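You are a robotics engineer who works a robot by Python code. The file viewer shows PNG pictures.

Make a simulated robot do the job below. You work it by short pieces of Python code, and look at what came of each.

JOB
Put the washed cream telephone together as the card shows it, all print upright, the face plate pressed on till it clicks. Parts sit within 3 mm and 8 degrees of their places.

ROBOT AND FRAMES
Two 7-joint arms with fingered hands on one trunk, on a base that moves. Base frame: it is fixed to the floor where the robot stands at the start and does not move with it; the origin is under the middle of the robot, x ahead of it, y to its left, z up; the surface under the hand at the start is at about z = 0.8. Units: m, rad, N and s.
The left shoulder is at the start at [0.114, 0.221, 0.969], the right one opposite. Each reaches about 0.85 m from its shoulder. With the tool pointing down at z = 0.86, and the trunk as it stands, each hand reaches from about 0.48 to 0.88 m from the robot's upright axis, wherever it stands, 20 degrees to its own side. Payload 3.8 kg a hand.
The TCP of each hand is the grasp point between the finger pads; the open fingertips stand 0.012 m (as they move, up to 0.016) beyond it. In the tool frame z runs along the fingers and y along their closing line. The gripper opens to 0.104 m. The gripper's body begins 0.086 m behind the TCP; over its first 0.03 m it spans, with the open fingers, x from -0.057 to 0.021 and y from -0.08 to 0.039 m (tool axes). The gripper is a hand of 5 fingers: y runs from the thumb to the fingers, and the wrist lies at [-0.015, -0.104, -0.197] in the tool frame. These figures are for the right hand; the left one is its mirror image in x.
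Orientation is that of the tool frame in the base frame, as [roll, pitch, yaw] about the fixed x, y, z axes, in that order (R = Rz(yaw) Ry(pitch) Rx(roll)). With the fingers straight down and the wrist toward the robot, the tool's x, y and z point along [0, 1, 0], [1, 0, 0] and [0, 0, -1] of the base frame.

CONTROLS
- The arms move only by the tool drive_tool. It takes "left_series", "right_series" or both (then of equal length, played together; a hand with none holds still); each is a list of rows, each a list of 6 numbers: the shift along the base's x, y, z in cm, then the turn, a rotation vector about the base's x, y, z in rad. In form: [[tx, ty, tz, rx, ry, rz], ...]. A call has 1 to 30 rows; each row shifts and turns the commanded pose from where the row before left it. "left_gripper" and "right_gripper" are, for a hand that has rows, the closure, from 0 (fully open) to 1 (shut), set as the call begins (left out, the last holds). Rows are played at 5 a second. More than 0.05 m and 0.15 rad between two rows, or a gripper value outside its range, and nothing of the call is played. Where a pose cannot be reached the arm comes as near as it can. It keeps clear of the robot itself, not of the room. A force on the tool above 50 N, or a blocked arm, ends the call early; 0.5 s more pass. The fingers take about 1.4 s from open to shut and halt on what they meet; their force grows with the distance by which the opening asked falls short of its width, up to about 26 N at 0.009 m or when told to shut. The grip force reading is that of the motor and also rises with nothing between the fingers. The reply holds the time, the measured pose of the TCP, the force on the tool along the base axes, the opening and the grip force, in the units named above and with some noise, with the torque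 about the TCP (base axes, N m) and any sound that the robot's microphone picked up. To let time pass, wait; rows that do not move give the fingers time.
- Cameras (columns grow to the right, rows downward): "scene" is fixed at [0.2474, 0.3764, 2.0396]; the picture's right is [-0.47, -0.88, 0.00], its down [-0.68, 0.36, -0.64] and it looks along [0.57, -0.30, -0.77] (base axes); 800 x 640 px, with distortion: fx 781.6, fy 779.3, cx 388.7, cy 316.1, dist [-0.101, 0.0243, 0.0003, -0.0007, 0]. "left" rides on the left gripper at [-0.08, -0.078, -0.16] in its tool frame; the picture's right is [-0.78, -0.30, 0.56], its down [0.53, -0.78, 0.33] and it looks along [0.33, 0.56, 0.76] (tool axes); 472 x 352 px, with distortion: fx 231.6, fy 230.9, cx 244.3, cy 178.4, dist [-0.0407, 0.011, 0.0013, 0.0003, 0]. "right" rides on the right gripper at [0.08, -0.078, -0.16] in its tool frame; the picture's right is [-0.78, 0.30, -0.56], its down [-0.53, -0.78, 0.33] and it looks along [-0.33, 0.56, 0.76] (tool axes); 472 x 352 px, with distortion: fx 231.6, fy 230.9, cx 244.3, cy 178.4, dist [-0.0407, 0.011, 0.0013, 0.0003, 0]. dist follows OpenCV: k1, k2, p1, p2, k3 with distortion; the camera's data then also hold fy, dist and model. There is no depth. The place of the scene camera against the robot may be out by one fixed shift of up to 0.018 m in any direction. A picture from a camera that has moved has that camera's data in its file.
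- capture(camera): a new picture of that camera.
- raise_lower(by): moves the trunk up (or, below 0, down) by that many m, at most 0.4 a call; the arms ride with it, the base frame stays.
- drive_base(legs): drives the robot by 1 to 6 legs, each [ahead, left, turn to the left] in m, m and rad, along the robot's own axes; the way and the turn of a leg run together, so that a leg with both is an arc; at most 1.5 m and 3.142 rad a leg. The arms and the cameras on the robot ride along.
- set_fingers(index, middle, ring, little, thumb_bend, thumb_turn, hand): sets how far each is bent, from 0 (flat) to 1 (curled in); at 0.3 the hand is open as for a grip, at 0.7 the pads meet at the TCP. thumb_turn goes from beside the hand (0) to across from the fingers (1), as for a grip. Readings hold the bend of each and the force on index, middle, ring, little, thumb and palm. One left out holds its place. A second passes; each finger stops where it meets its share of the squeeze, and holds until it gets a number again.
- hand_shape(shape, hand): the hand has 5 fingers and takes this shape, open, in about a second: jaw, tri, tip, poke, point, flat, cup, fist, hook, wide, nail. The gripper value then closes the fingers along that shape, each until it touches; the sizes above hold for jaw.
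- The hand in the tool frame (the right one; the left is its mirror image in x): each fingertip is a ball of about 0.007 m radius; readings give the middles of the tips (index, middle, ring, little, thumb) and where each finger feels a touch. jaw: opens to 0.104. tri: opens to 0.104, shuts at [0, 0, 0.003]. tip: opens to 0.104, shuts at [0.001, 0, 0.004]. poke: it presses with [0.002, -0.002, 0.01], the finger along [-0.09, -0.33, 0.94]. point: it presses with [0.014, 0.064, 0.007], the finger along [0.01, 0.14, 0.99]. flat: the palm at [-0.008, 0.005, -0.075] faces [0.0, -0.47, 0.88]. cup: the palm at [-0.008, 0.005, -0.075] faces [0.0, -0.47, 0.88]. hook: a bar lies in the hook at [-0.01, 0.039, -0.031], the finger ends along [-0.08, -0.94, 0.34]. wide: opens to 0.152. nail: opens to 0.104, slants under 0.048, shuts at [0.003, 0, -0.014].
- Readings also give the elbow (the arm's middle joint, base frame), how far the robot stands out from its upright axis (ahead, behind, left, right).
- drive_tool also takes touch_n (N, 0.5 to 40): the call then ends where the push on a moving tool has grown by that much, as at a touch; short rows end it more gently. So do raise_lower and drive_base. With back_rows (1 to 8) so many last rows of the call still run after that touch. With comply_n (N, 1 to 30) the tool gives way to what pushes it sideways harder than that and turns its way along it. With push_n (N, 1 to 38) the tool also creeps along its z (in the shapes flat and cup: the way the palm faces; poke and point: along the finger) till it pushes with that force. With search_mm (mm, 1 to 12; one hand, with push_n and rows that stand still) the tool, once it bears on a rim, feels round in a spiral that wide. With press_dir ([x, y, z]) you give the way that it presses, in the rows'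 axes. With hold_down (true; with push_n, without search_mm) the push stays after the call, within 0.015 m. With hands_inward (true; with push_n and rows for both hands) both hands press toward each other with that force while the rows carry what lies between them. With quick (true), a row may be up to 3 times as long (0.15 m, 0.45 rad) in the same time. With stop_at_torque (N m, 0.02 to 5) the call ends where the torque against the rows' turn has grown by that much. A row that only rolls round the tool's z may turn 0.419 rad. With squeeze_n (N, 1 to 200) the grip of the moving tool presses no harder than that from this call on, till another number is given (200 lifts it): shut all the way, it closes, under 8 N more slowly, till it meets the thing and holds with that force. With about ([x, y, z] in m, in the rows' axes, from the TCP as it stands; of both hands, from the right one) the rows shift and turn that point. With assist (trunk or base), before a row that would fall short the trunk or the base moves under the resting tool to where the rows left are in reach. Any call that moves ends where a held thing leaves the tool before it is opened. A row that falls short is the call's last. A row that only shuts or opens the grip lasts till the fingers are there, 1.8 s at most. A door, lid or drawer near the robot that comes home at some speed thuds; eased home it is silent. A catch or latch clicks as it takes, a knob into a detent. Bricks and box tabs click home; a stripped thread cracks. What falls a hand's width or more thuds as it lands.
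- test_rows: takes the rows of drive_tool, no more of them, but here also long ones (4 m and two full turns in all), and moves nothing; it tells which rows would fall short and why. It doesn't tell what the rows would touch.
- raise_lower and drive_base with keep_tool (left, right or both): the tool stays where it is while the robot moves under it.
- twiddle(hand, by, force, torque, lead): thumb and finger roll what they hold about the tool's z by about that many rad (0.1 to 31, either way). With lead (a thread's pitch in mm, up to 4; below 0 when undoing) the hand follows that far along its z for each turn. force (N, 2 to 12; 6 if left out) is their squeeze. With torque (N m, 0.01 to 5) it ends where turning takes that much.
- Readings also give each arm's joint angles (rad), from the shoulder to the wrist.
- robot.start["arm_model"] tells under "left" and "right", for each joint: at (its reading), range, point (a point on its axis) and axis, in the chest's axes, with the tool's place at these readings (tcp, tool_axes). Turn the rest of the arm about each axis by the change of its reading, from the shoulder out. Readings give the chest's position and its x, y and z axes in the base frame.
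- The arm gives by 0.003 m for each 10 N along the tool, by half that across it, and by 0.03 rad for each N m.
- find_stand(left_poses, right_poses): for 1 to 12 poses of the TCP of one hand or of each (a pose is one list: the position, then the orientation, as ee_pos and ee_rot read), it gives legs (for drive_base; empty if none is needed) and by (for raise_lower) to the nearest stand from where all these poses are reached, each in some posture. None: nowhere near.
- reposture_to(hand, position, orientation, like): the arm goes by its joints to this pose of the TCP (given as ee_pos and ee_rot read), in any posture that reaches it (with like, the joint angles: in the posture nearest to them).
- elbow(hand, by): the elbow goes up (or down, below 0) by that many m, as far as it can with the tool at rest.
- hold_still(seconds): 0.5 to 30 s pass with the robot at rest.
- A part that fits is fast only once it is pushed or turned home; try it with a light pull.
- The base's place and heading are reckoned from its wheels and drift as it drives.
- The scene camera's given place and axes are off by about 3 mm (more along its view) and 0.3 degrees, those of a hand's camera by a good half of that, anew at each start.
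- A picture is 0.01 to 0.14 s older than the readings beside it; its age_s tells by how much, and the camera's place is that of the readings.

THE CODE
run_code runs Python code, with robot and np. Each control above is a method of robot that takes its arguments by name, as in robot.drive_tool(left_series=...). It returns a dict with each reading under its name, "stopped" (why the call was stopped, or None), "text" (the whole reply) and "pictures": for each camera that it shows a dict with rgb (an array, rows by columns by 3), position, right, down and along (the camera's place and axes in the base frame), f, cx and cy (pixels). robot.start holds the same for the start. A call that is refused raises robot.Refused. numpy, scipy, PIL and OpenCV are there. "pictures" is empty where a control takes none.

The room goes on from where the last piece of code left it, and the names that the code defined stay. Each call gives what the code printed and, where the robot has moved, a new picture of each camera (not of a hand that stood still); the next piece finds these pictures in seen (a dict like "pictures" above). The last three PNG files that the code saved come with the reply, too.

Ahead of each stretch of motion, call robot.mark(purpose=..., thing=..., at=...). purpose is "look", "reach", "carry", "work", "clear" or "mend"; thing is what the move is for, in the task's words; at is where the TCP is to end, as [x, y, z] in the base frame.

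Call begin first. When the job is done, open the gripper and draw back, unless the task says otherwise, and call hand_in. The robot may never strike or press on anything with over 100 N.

Request:
begin()

```text
The code runs in /workdir/runs/start0.
time: 0.0
left_ee_pos: [0.5243, 0.1863, 1.0702]
left_ee_rot: [3.141, -0.002, 1.571]
left_wrist_force: [-0.6, 0.5, 1.3]
left_ft_torque: [0.0, 0.01, 0.02]
left_gripper_width: 0.1036
left_grip_force: 0.1
left_shape: jaw
left_bend: [0.3, 0.3, 0.3, 0.3, 0.3, 0.97]
left_finger forces: [0.0, 0.1, 0.1, 0.0, 0.1, 0.0]
left_fingertips: [[-0.0061, 0.0584, 0.0031], [0.0106, 0.0591, 0.0035], [0.0283, 0.0592, -0.0002], [0.044, 0.0571, -0.0179], [0.0004, -0.0586, 0.0015]]
left_joint angles: [2.147, 0.785, -0.855, 1.82, 1.34, -2.011, 0.871]
left_elbow: [0.3264, 0.4121, 1.029]
right_ee_pos: [0.5383, -0.2345, 1.0754]
right_ee_rot: [3.14, -0.001, 1.571]
right_wrist_force: [-0.2, 0.5, -0.5]
right_ft_torque: [0.03, -0.03, -0.02]
right_gripper_width: 0.1035
right_grip_force: 0.2
right_shape: jaw
right_bend: [0.3, 0.3, 0.3, 0.3, 0.3, 0.97]
right_finger forces: [0.0, 0.0, 0.1, 0.0, 0.0, 0.0]
right_fingertips: [[0.0061, 0.0581, 0.0035], [-0.0105, 0.059, 0.0041], [-0.028, 0.0593, -0.0003], [-0.0431, 0.0571, -0.0194], [-0.0003, -0.059, 0.002]]
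right_joint angles: [2.101, 0.85, -0.787, 1.761, -1.834, 2.007, -2.416]
right_elbow: [0.3191, -0.4286, 1.0221]
trunk travel left (down, up): [-0.075, 0.381]
robot x, y, heading: [-0.0003, 0.0027, -0.001]
stands out: [0.613, 0.316, 0.491, 0.506]
chest position: [0.078, -0.0001, 0.9841]
chest axes: [[0.9294, 0.0, -0.369], [0.0, 1.0, 0.0], [0.369, 0.0, 0.9294]]
at 0 s; pictures: scene, right, left
```

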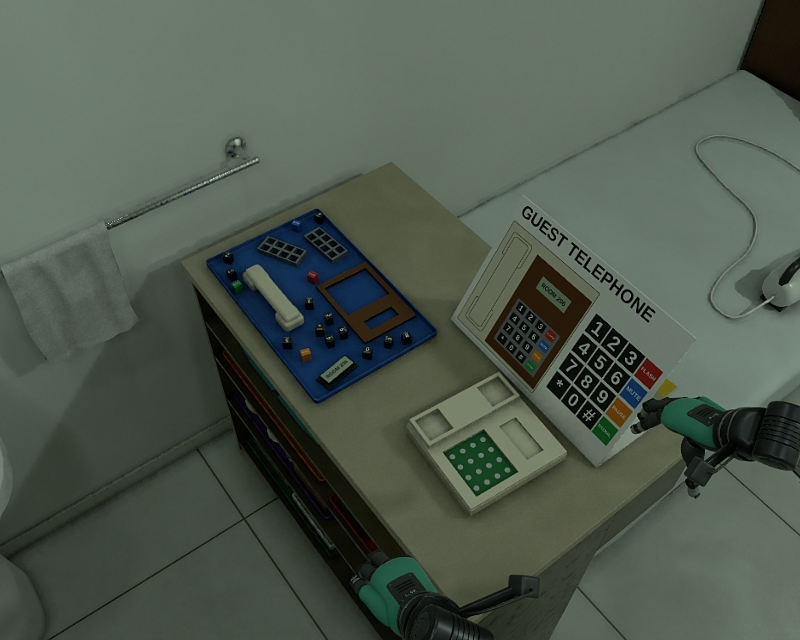

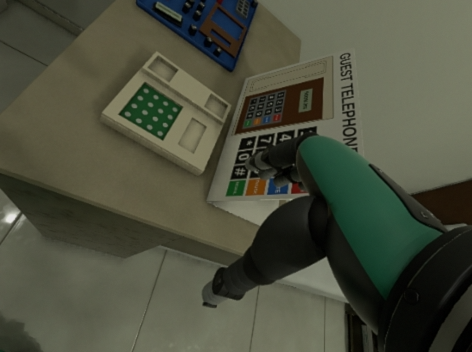

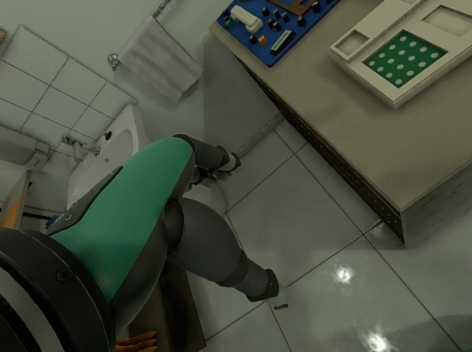

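```python
import numpy as np, cv2
from PIL import Image
print(robot.start.keys())
pics=robot.start['pictures']
for k,v in pics.items():
    print(k,{kk:(vv if kk!='rgb' else vv.shape) for kk,vv in v.items()})
print(robot.start['arm_model'])
def crop(p,x0,y0,x1,y1,s,name,gain=1.6):
    im=p['rgb'][y0:y1,x0:x1].astype(np.float32)*gain
    im=np.clip(im,0,255).astype(np.uint8)
    im=cv2.resize(im,None,fx=s,fy=s,interpolation=cv2.INTER_CUBIC)
    Image.fromarray(im).save(name)
crop(pics['scene'],190,190,450,420,5,'a.png',2.0)
crop(pics['scene'],440,180,710,480,4,'b.png')
crop(pics['scene'],390,360,590,530,6,'c.png')
```

```text
dict_keys(['stopped', 'text', 'time', 'left_ee_pos', 'left_ee_rot', 'left_wrist_force', 'left_ft_torque', 'left_gripper_width', 'left_grip_force', 'left_shape', 'left_bend', 'left_finger forces', 'left_fingertips', 'left_joint angles', 'left_elbow', 'right_ee_pos', 'right_ee_rot', 'right_wrist_force', 'right_ft_torque', 'right_gripper_width', 'right_grip_force', 'right_shape', 'right_bend', 'right_finger forces', 'right_fingertips', 'right_joint angles', 'right_elbow', 'trunk travel left (down, up)', 'robot x, y, heading', 'stands out', 'chest position', 'chest axes', 'pictures', 'arm_model'])
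scene {'position': array([0.2474, 0.3764, 2.0396]), 'right': array([-0.4679, -0.8838,  0.    ]), 'down': array([-0.6776,  0.3587, -0.6421]), 'along': array([ 0.5674, -0.3004, -0.7667]), 'f': 781.6, 'cx': 388.7, 'cy': 316.1, 'fy': 779.3, 'dist': array([-0.101 ,  0.0243,  0.0003, -0.0007,  0.    ]), 'model': 'radial', 'age_s': 0.066, 'rgb': (640, 800, 3)}
right {'position': array([ 0.4612, -0.1541,  1.2362]), 'right': array([ 0.2981, -0.7761,  0.5556]), 'down': array([-0.7765, -0.5358, -0.3317]), 'along': array([ 0.5551, -0.3326, -0.7623]), 'f': 231.6, 'cx': 244.3, 'cy': 178.4, 'fy': 230.9, 'dist': array([-0.0407,  0.011 ,  0.0013,  0.0003,  0.    ]), 'model': 'radial', 'age_s': 0.017, 'rgb': (352, 472, 3)}
left {'position': array([0.4472, 0.1068, 1.2313]), 'right': array([-0.2956, -0.7766, -0.5563]), 'down': array([-0.7767,  0.5344, -0.3332]), 'along': array([ 0.5561,  0.3336, -0.7612]), 'f': 231.6, 'cx': 244.3, 'cy': 178.4, 'fy': 230.9, 'dist': array([-0.0407,  0.011 ,  0.0013,  0.0003,  0.    ]), 'model': 'radial', 'age_s': 0.043, 'rgb': (352, 472, 3)}
{'left': {'at': [2.14658, 0.78505, -0.85539, 1.82108, 1.33989, -2.0101, 0.87092], 'range': [[-1.15192, 2.96706], [-0.40143, 2.56563], [-2.56563, 2.56563], [0.03491, 2.51327], [-2.86234, 2.86234], [-2.00713, 2.00713], [-3.00197, 3.00197]], 'point': [[0.0396, 0.1521, 0.0001], [0.0396, 0.2211, 0.0001], [0.0915, 0.283, 0.0339], [0.2154, 0.4117, 0.1375], [0.2268, 0.3554, 0.2302], [0.2135, 0.201, 0.3906], [0.2605, 0.201, 0.362]], 'axis': [[0.0, -1.0, 0.0], [-0.5448, 0.0, 0.8386], [-0.5931, -0.7069, -0.3853], [0.8, -0.464, -0.3804], [0.0596, 0.6923, -0.7192], [-0.398, -0.6442, -0.6531], [-0.8539, -0.0001, 0.5205]], 'slides': [False, False, False, False, False, False, False], 'tcp': [0.3834, 0.1861, 0.2458], 'tool_axes': [[-0.0002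, 1.0, 0.0], [0.9295, 0.0002, 0.3687], [0.3687, 0.0001, -0.9295]]}, 'right': {'at': [2.1012, 0.84963, -0.78714, 1.76156, -1.83452, 2.0073, -2.41571], 'range': [[-1.15192, 2.96706], [-0.40143, 2.56563], [-2.56563, 2.56563], [0.03491, 2.51327], [-2.86234, 2.86234], [-2.00713, 2.00713], [-3.00197, 3.00197]], 'point': [[0.0396, -0.1521, 0.0001], [0.0396, -0.2211, 0.0001], [0.0894, -0.2869, 0.0294], [0.2088, -0.4266, 0.1237], [0.2251, -0.3827, 0.2222], [0.2232, -0.2485, 0.4003], [0.2702, -0.2485, 0.3717]], 'axis': [[0.0, -1.0, 0.0], [0.5062, 0.0, -0.8624], [0.5694, -0.7511, 0.3342], [-0.8158, -0.466, 0.3425], [-0.0082, 0.6015, 0.7988], [-0.3457, 0.7479, -0.5667], [0.8538, 0.0002, -0.5206]], 'slides': [False, False, False, False, False, False, False], 'tcp': [0.393, -0.2335, 0.2555], 'tool_axes': [[-0.0002, 1.0, 0.0001], [0.9296, 0.0002, 0.3686], [0.3686, 0.0001, -0.9296]]}}
at 0 s; pictures: a.png, b.png, c.png
```

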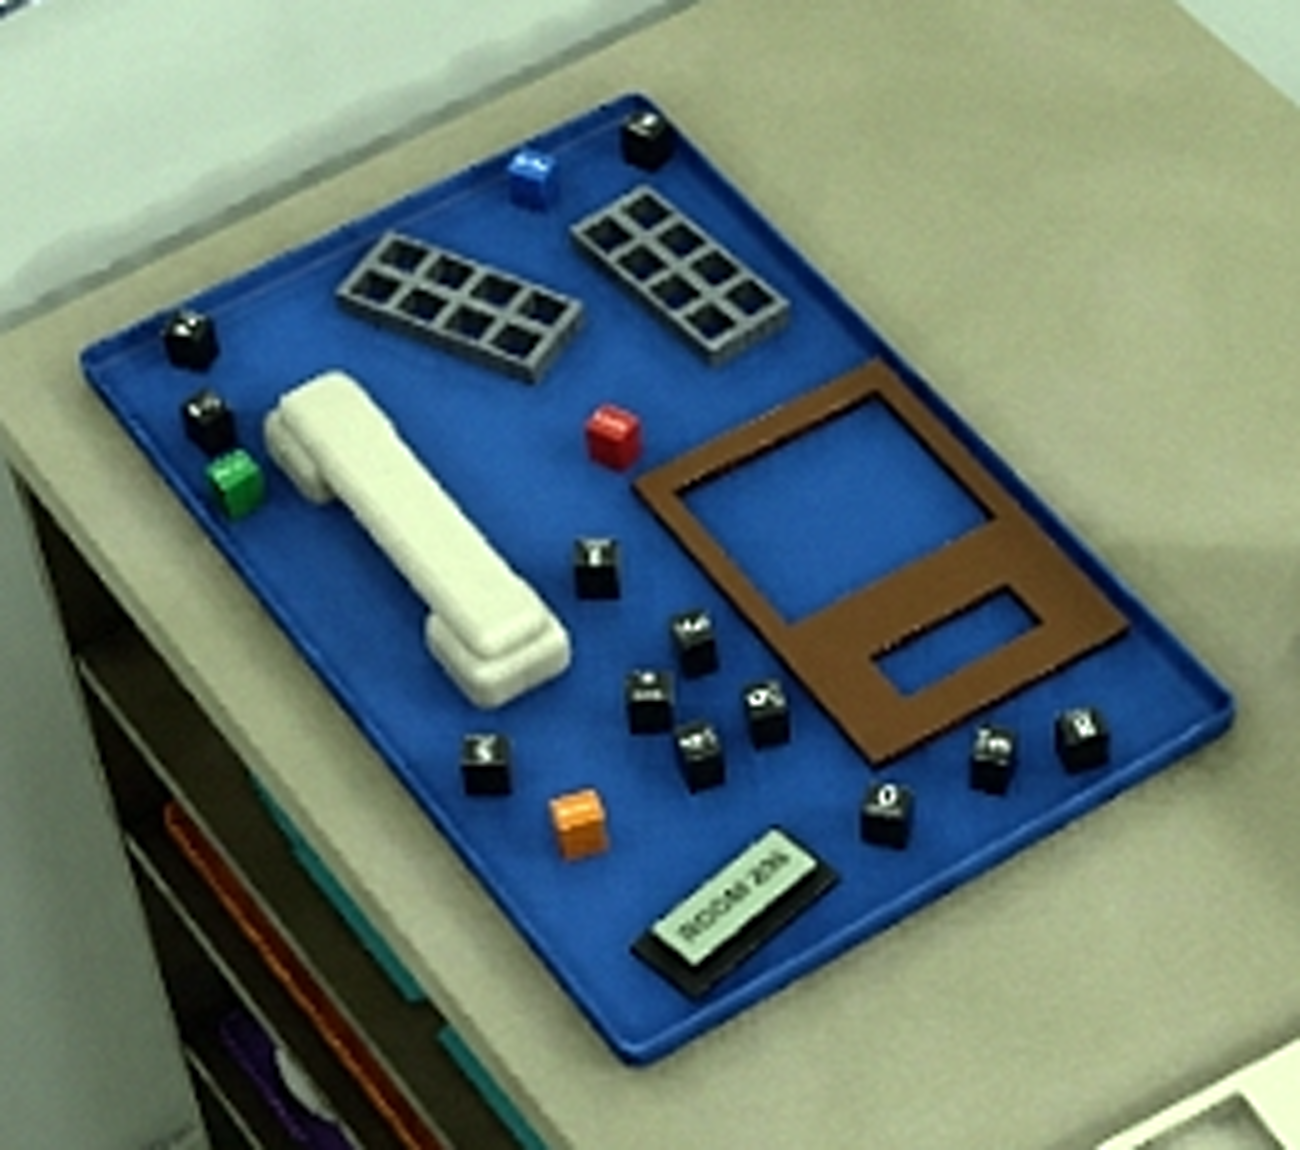

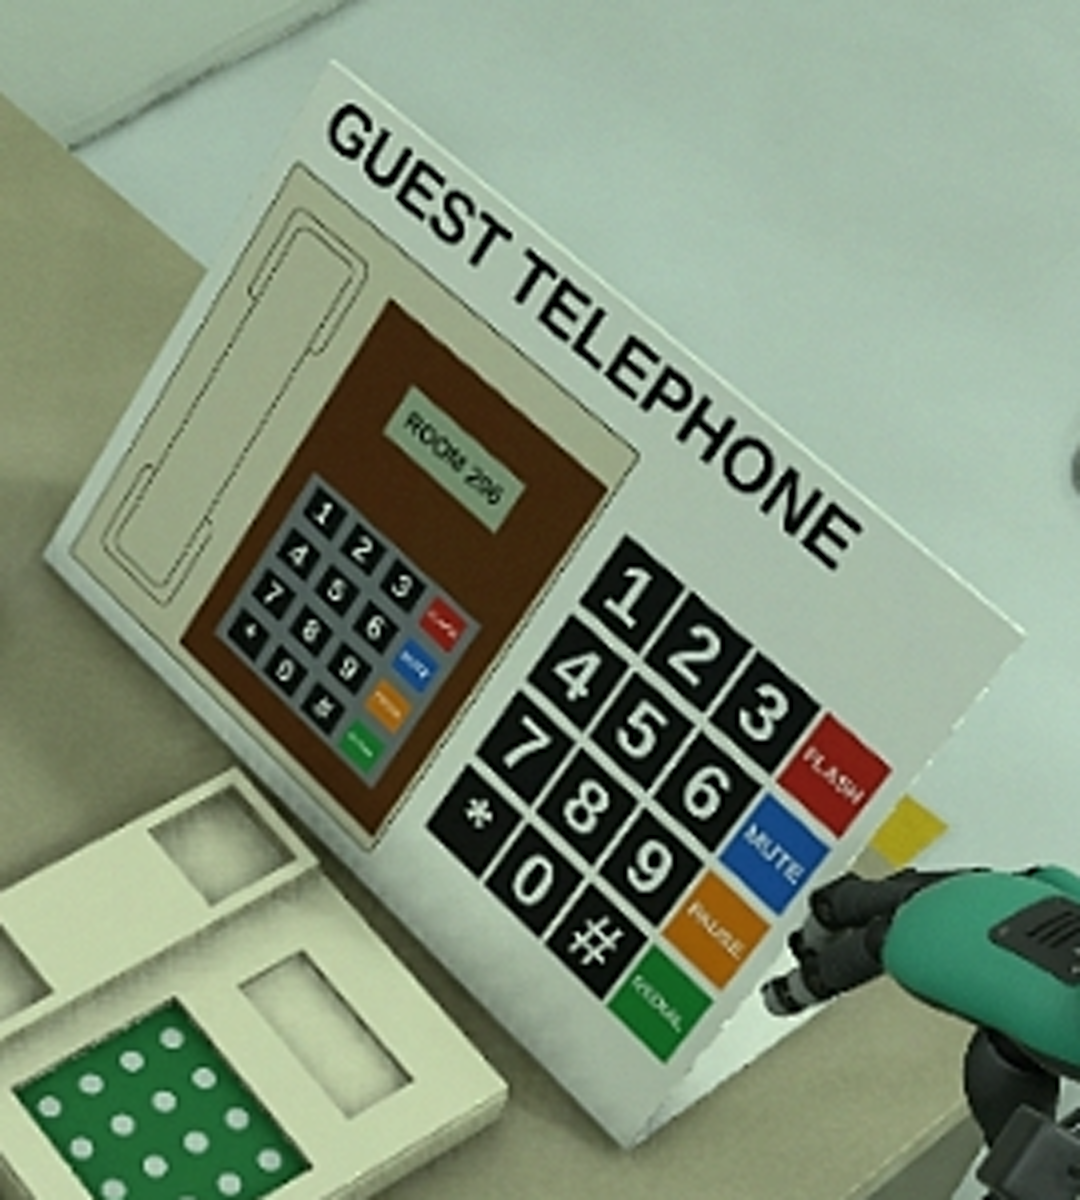

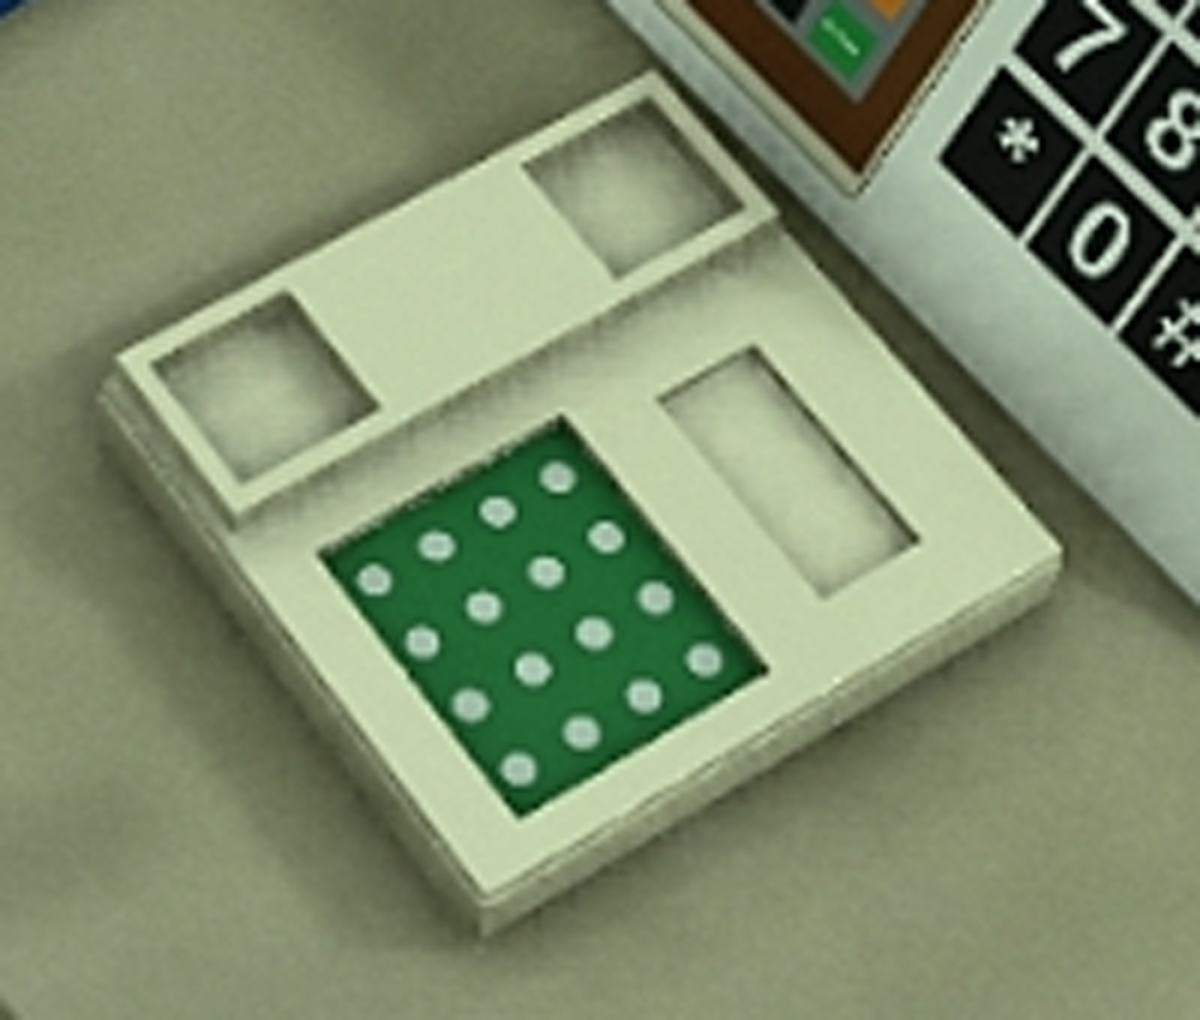

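```python
def K_of(p): return np.array([[p['f'],0,p['cx']],[0,p['fy'],p['cy']],[0,0,1.]])
def Rc(p):
    R=np.array([p['right'],p['down'],p['along']],float)
    U,_,Vt=np.linalg.svd(R); return U@Vt
def proj(p,P):
    P=np.asarray(P,float); sh=P.shape[:-1]
    X=(P.reshape(-1,3)-p['position'])@Rc(p).T
    x=X[:,0]/X[:,2]; y=X[:,1]/X[:,2]; k1,k2,p1,p2,k3=p['dist']
    r2=x*x+y*y; d=1+k1*r2+k2*r2*r2+k3*r2**3
    xd=x*d+2*p1*x*y+p2*(r2+2*x*x); yd=y*d+p1*(r2+2*y*y)+2*p2*x*y
    uv=np.stack([p['f']*xd+p['cx'],p['fy']*yd+p['cy']],-1)
    uv[X[:,2]<=0]=-1e4
    return uv.reshape(sh+(2,))
def ray(p,uv):
    uv=np.asarray(uv,float).reshape(-1,1,2)
    n=cv2.undistortPointsIter(uv,K_of(p),np.array(p['dist'],float),None,None,(3,50,1e-10)).reshape(-1,2)
    d=np.c_[n,np.ones(len(n))]@Rc(p)
    return d/np.linalg.norm(d,axis=1,keepdims=True)
def unproj(p,uv,z):
    d=ray(p,uv); t=(z-p['position'][2])/d[:,2]
    return p['position']+d*t[:,None]
def tri(obs):
    A=np.zeros((3,3));b=np.zeros(3);rs=[]
    for p,uv in obs:
        d=ray(p,uv)[0];M=np.eye(3)-np.outer(d,d);A+=M;b+=M@p['position'];rs.append((M,p['position']))
    X=np.linalg.solve(A,b)
    return X,[float(np.linalg.norm(M@(X-c))) for M,c in rs]
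def cap(cam,n=8):
    ims=[];p=None
    for i in range(n):
        r=robot.capture(camera=cam); p=r['pictures'][cam]; ims.append(p['rgb'].astype(np.float32))
    p=dict(p); p['rgb']=np.mean(ims,0); return p
def ortho(p,xr,yr,z,res=0.0005,gain=1.8,name=None,grid=0.02):
    # picture up = +x, left = +y
    xs=np.arange(xr[1],xr[0],-res); ys=np.arange(yr[1],yr[0],-res)
    X,Y=np.meshgrid(xs,ys,indexing='ij')
    uv=proj(p,np.stack([X,Y,np.full_like(X,z)],-1)).astype(np.float32)
    im=cv2.remap(p['rgb'].astype(np.float32),uv[...,0],uv[...,1],cv2.INTER_CUBIC)
    im=np.ascontiguousarray(np.clip(im*gain,0,255).astype(np.uint8))
    if grid:
        for x in np.arange(np.ceil(xr[0]/grid)*grid,xr[1],grid):
            r=int(round((xr[1]-x)/res)); cv2.line(im,(0,r),(8,r),(255,255,0),1); cv2.putText(im,'%.2f'%x,(10,r+4),0,0.4,(255,255,0),1)
        for y in np.arange(np.ceil(yr[0]/grid)*grid,yr[1],grid):
            c=int(round((yr[1]-y)/res)); cv2.line(im,(c,0),(c,8),(255,255,0),1); cv2.putText(im,'%.2f'%y,(c-16,22),0,0.4,(255,255,0),1)
    if name: Image.fromarray(im).save(name)
    return im
import time
t=time.time()
r=robot.capture(camera='scene'); print(r.keys(), r['text'], time.time()-t)
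S0=cap('scene',16); L0=cap('left',12); R0=cap('right',12)
print(time.time()-t)
ortho(S0,(0.4,1.25),(-0.45,0.55),0.80,res=0.0008,name='a.png',grid=0.05)
crop(L0,190,0,472,180,5,'b.png',2)
crop(R0,80,0,380,220,5,'c.png',2)
```

```text
dict_keys(['stopped', 'text', 'taken', 'pictures']) taken 1.2872169017791748
18.98414707183838
at 0 s; pictures: a.png, b.png, c.png
```

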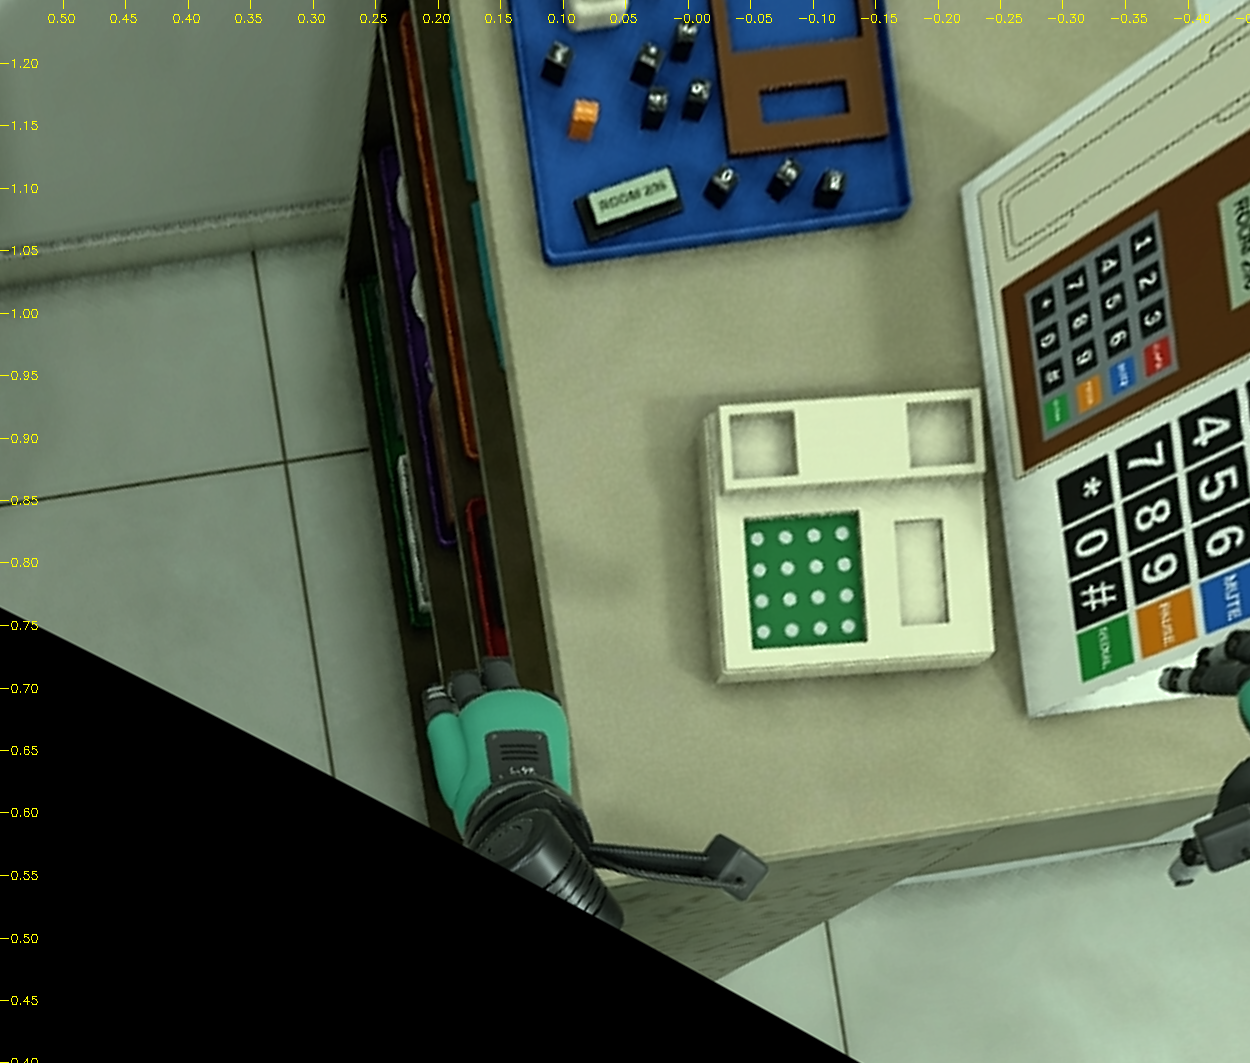

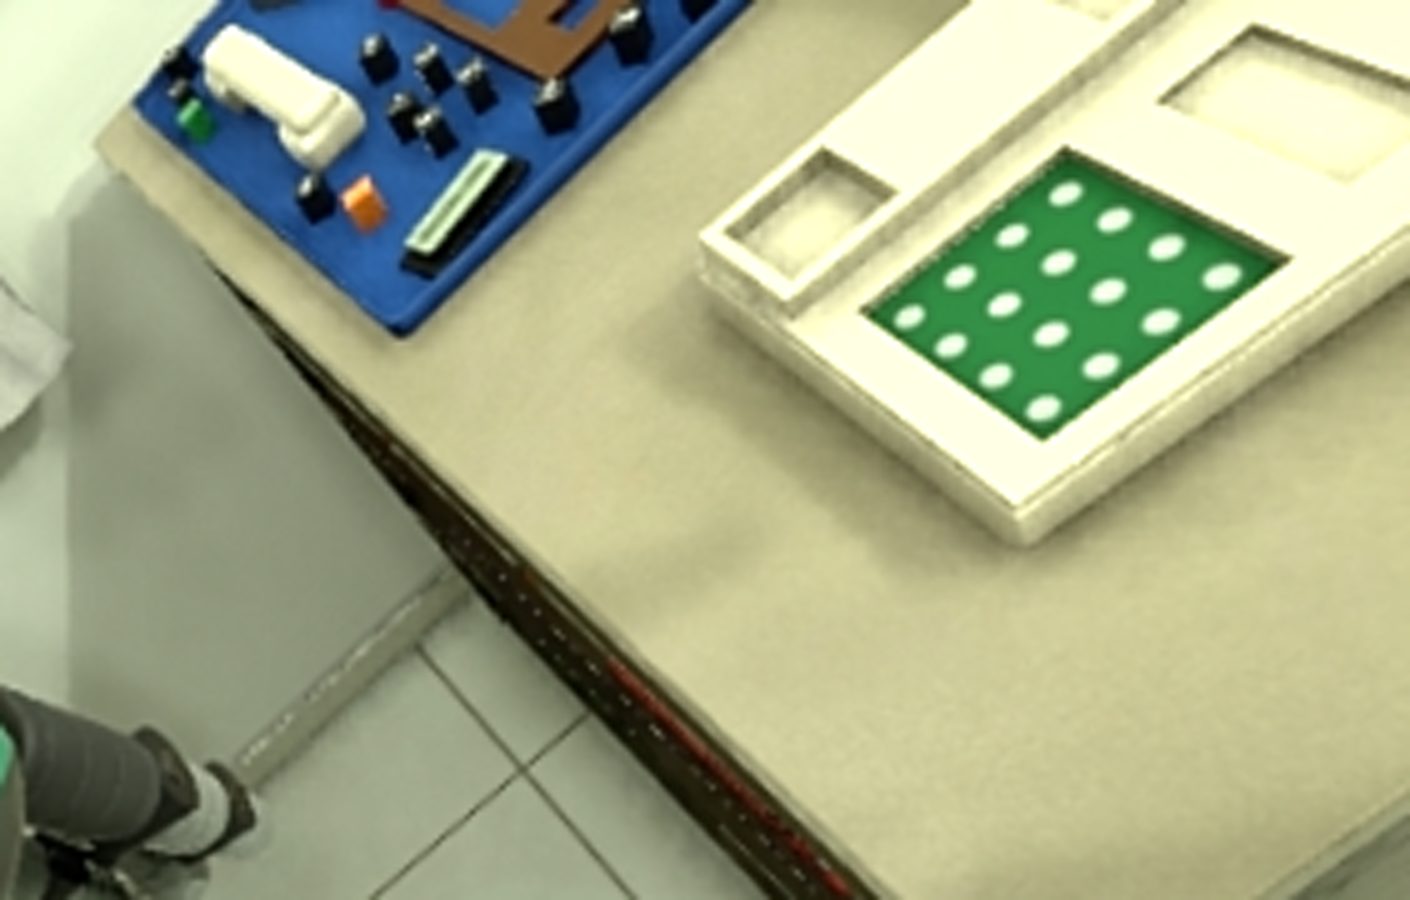

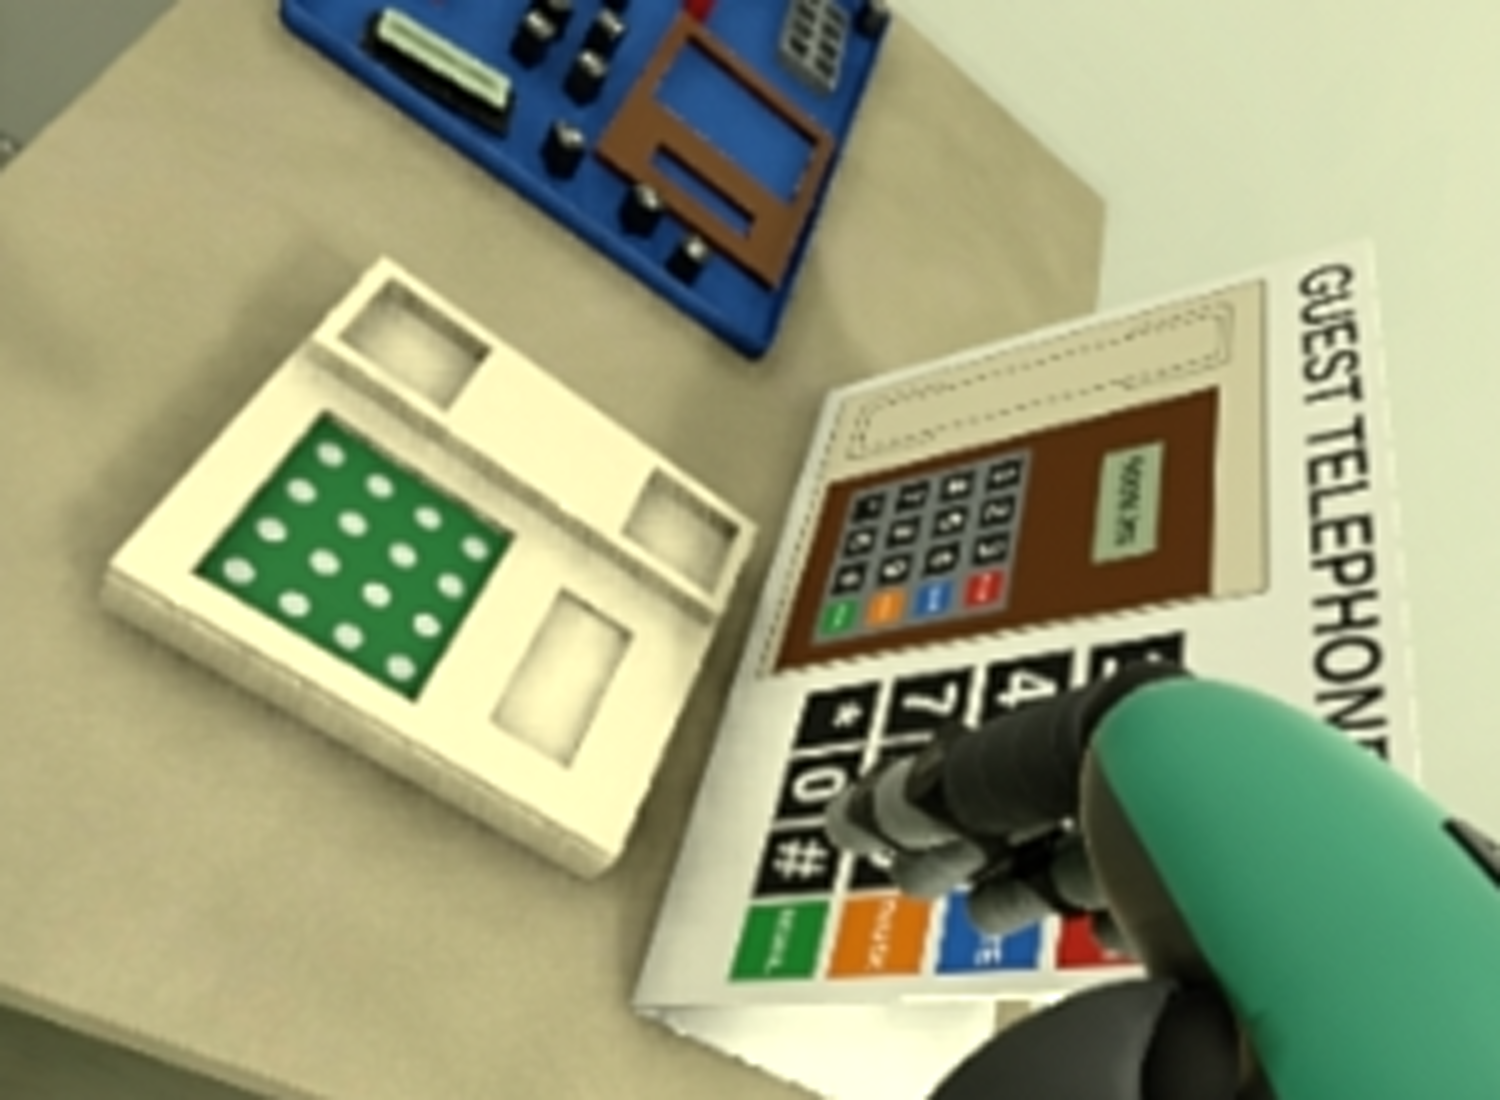

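```python
ortho(S0,(0.4,1.75),(-0.65,0.45),0.80,res=0.001,name='a.png',grid=0.05)
ortho(S0,(0.0,2.2),(-0.8,1.6),0.0,res=0.002,name='b.png',grid=0.1)
# blobs
def blobs(p,box,thr=None):
    x0,y0,x1,y1=box
    im=p['rgb'][y0:y1,x0:x1]
    g=(im[...,1]>1.25*im[...,0])&(im[...,1]>1.2*im[...,2])
    n,lab,st,ce=cv2.connectedComponentsWithStats(g.astype(np.uint8))
    k=1+np.argmax(st[1:,4]); m=(lab==k).astype(np.uint8)
    cs,_=cv2.findContours(m,cv2.RETR_EXTERNAL,cv2.CHAIN_APPROX_NONE)
    hull=np.zeros_like(m); cv2.fillPoly(hull,[cv2.convexHull(max(cs,key=len))],1); hull=cv2.erode(hull,np.ones((3,3),np.uint8))
    r=im[...,0]; lo=np.median(r[m>0]); hi=np.percentile(r[hull>0],97)
    w=np.clip((r-lo)/(hi-lo),0,1)*hull
    n,lab,st,ce=cv2.connectedComponentsWithStats((w>0.4).astype(np.uint8))
    out=[]
    for k in range(1,n):
        if st[k,4]<5: continue
        mm=cv2.dilate((lab==k).astype(np.uint8),np.ones((3,3),np.uint8))*w
        yy,xx=np.mgrid[:mm.shape[0],:mm.shape[1]]
        out.append([(mm*xx).sum()/mm.sum()+x0,(mm*yy).sum()/mm.sum()+y0])
    return np.array(out)
bS=blobs(S0,(430,420,530,505)); bL=blobs(L0,(350,20,460,100)); bR=blobs(R0,(110,70,195,150))
print(len(bS),len(bL),len(bR))
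def order(p,b):
    P=unproj(p,b,0.82); i=np.argsort(-P[:,0]); out=[]
    for k in range(4):
        j=i[4*k:4*k+4]; out+=list(j[np.argsort(P[j,1])])
    return b[out]
bS=order(S0,bS);bL=order(L0,bL);bR=order(R0,bR)
np.set_printoptions(precision=4,suppress=True,linewidth=160)
for i in range(16):
    print(tri([(L0,bL[i]),(R0,bR[i])]),tri([(S0,bS[i]),(L0,bL[i]),(R0,bR[i])]))
```

```text
16 16 16
(array([ 0.7974, -0.1226,  0.8357]), [0.0006400734572104915, 0.0006400734572104685]) (array([ 0.8101, -0.1218,  0.8224]), [0.008043314256079397, 0.008224655924091382, 0.0006097547511757048])
(array([ 0.7962, -0.1011,  0.8356]), [0.0005544402351160185, 0.0005544402351159493]) (array([ 0.8091, -0.0998,  0.8219]), [0.007840158416890947, 0.008245908556043098, 0.0007995716004605736])
(array([ 0.7947, -0.0793,  0.8357]), [0.0006285495960993421, 0.0006285495960993876]) (array([ 0.8078, -0.0774,  0.8216]), [0.007658355961854436, 0.008329695238408517, 0.0009769787468369324])
(array([ 0.7938, -0.058 ,  0.8352]), [0.0006344775895943682, 0.0006344775895942962]) (array([ 0.8071, -0.0555,  0.8207]), [0.007500570052675664, 0.008400461330885138, 0.0011875705674772971])
(array([ 0.7737, -0.124 ,  0.8357]), [0.000689462039279108, 0.0006894620392791541]) (array([ 0.7854, -0.1232,  0.8229]), [0.0079968738349997, 0.008050753194982453, 0.0006479980891791095])
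(array([ 0.7727, -0.1027,  0.8353]), [0.0006565949394228217, 0.0006565949394228024]) (array([ 0.7844, -0.1013,  0.8222]), [0.0078180848586794, 0.008077038874657879, 0.0006752554963489456])
(array([ 0.7714, -0.081 ,  0.8352]), [0.0006538141026205019, 0.0006538141026208225]) (array([ 0.7835, -0.0791,  0.8215]), [0.007710075758798165, 0.00822829064635484, 0.000884839207012259])
(array([ 0.7703, -0.0594,  0.8349]), [0.0006382242049475992, 0.0006382242049475307]) (array([ 0.7824, -0.057 ,  0.821 ]), [0.007441174582613583, 0.008195018017508614, 0.0010941659583194457])
(array([ 0.7506, -0.1258,  0.8351]), [0.0007807815110855793, 0.0007807815110854375]) (array([ 0.761 , -0.1249,  0.823 ]), [0.007974590853782751, 0.007831425661551782, 0.0005380642106472889])
(array([ 0.7493, -0.1044,  0.835 ]), [0.0007301468615414525, 0.000730146861541376]) (array([ 0.7601, -0.1029,  0.8223]), [0.007906603144534083, 0.007997287540482331, 0.0005939006797500511])
(array([ 0.748 , -0.0826,  0.8349]), [0.0007348598903002656, 0.0007348598903002278]) (array([ 0.7589, -0.0807,  0.8218]), [0.0076905340016717545, 0.00804238745365336, 0.0007201662029337008])
(array([ 0.7469, -0.0612,  0.8345]), [0.0007094073964689738, 0.0007094073964687085]) (array([ 0.7579, -0.0587,  0.821 ]), [0.007499255971398346, 0.008095919853371068, 0.0009381320420976377])
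(array([ 0.7272, -0.1275,  0.8347]), [0.0007703970121756556, 0.0007703970121757911]) (array([ 0.7367, -0.1264,  0.823 ]), [0.008144563665740907, 0.007770009647775206, 0.0006808350839193129])
(array([ 0.7258, -0.1059,  0.8348]), [0.0007626647113471801, 0.0007626647113470933]) (array([ 0.7354, -0.1044,  0.8227]), [0.007912632553451714, 0.007813368841761948, 0.0005809635204057155])
(array([ 0.7245, -0.0842,  0.8347]), [0.0007344074732311083, 0.0007344074732312609]) (array([ 0.7344, -0.0822,  0.8221]), [0.007766758749892116, 0.007937426154079007, 0.000695291828153624])
(array([ 0.7231, -0.0626,  0.8347]), [0.0007318594877591791, 0.0007318594877590778]) (array([ 0.7333, -0.0601,  0.8215]), [0.0076547405757311955, 0.008096231045461236, 0.0009111706981864018])
at 0 s; pictures: a.png, b.png
```

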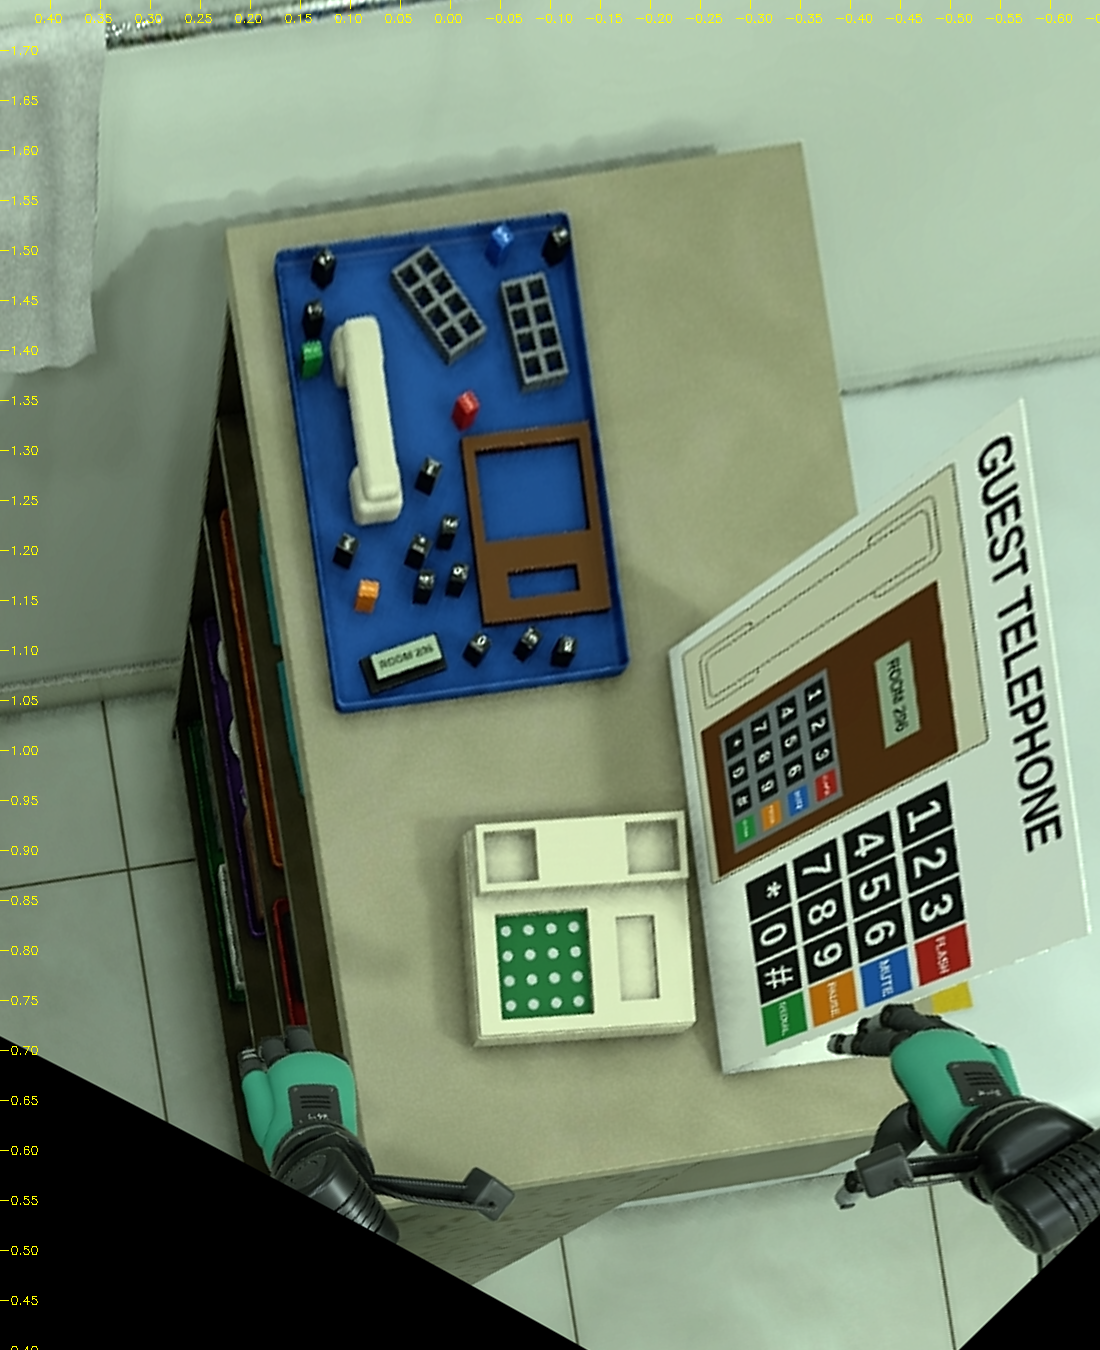

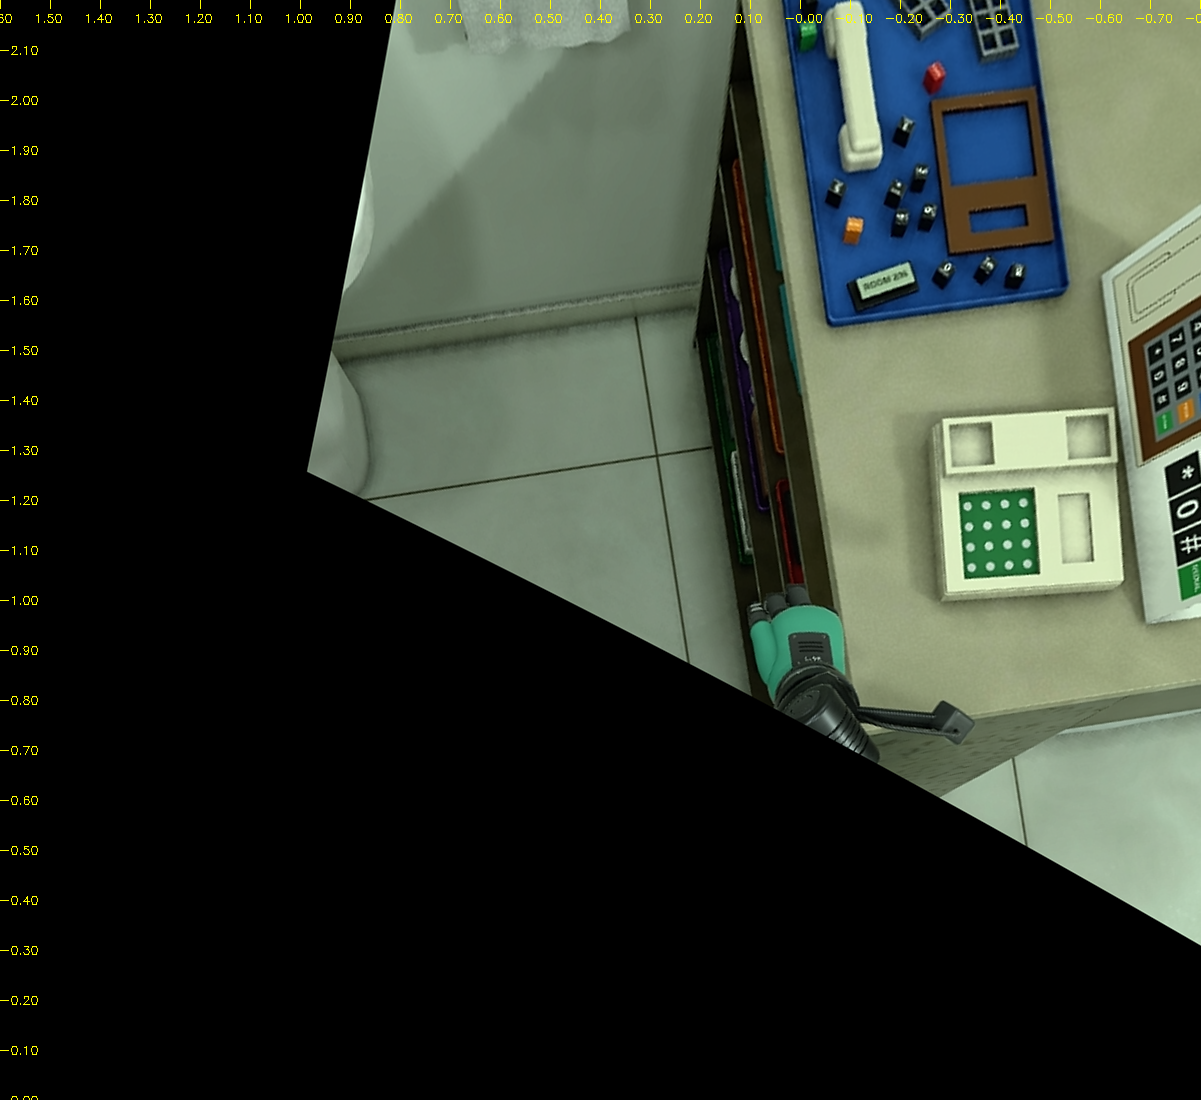

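```python
crop(L0,0,0,472,352,3,'a.png',2.2)
ortho(L0,(-0.6,2.0),(-0.4,2.4),0.0,res=0.0025,name='b.png',grid=0.2,gain=2.5)
crop(R0,0,0,472,352,3,'c.png',2.2)
```

```text
at 0 s; pictures: a.png, b.png, c.png
```

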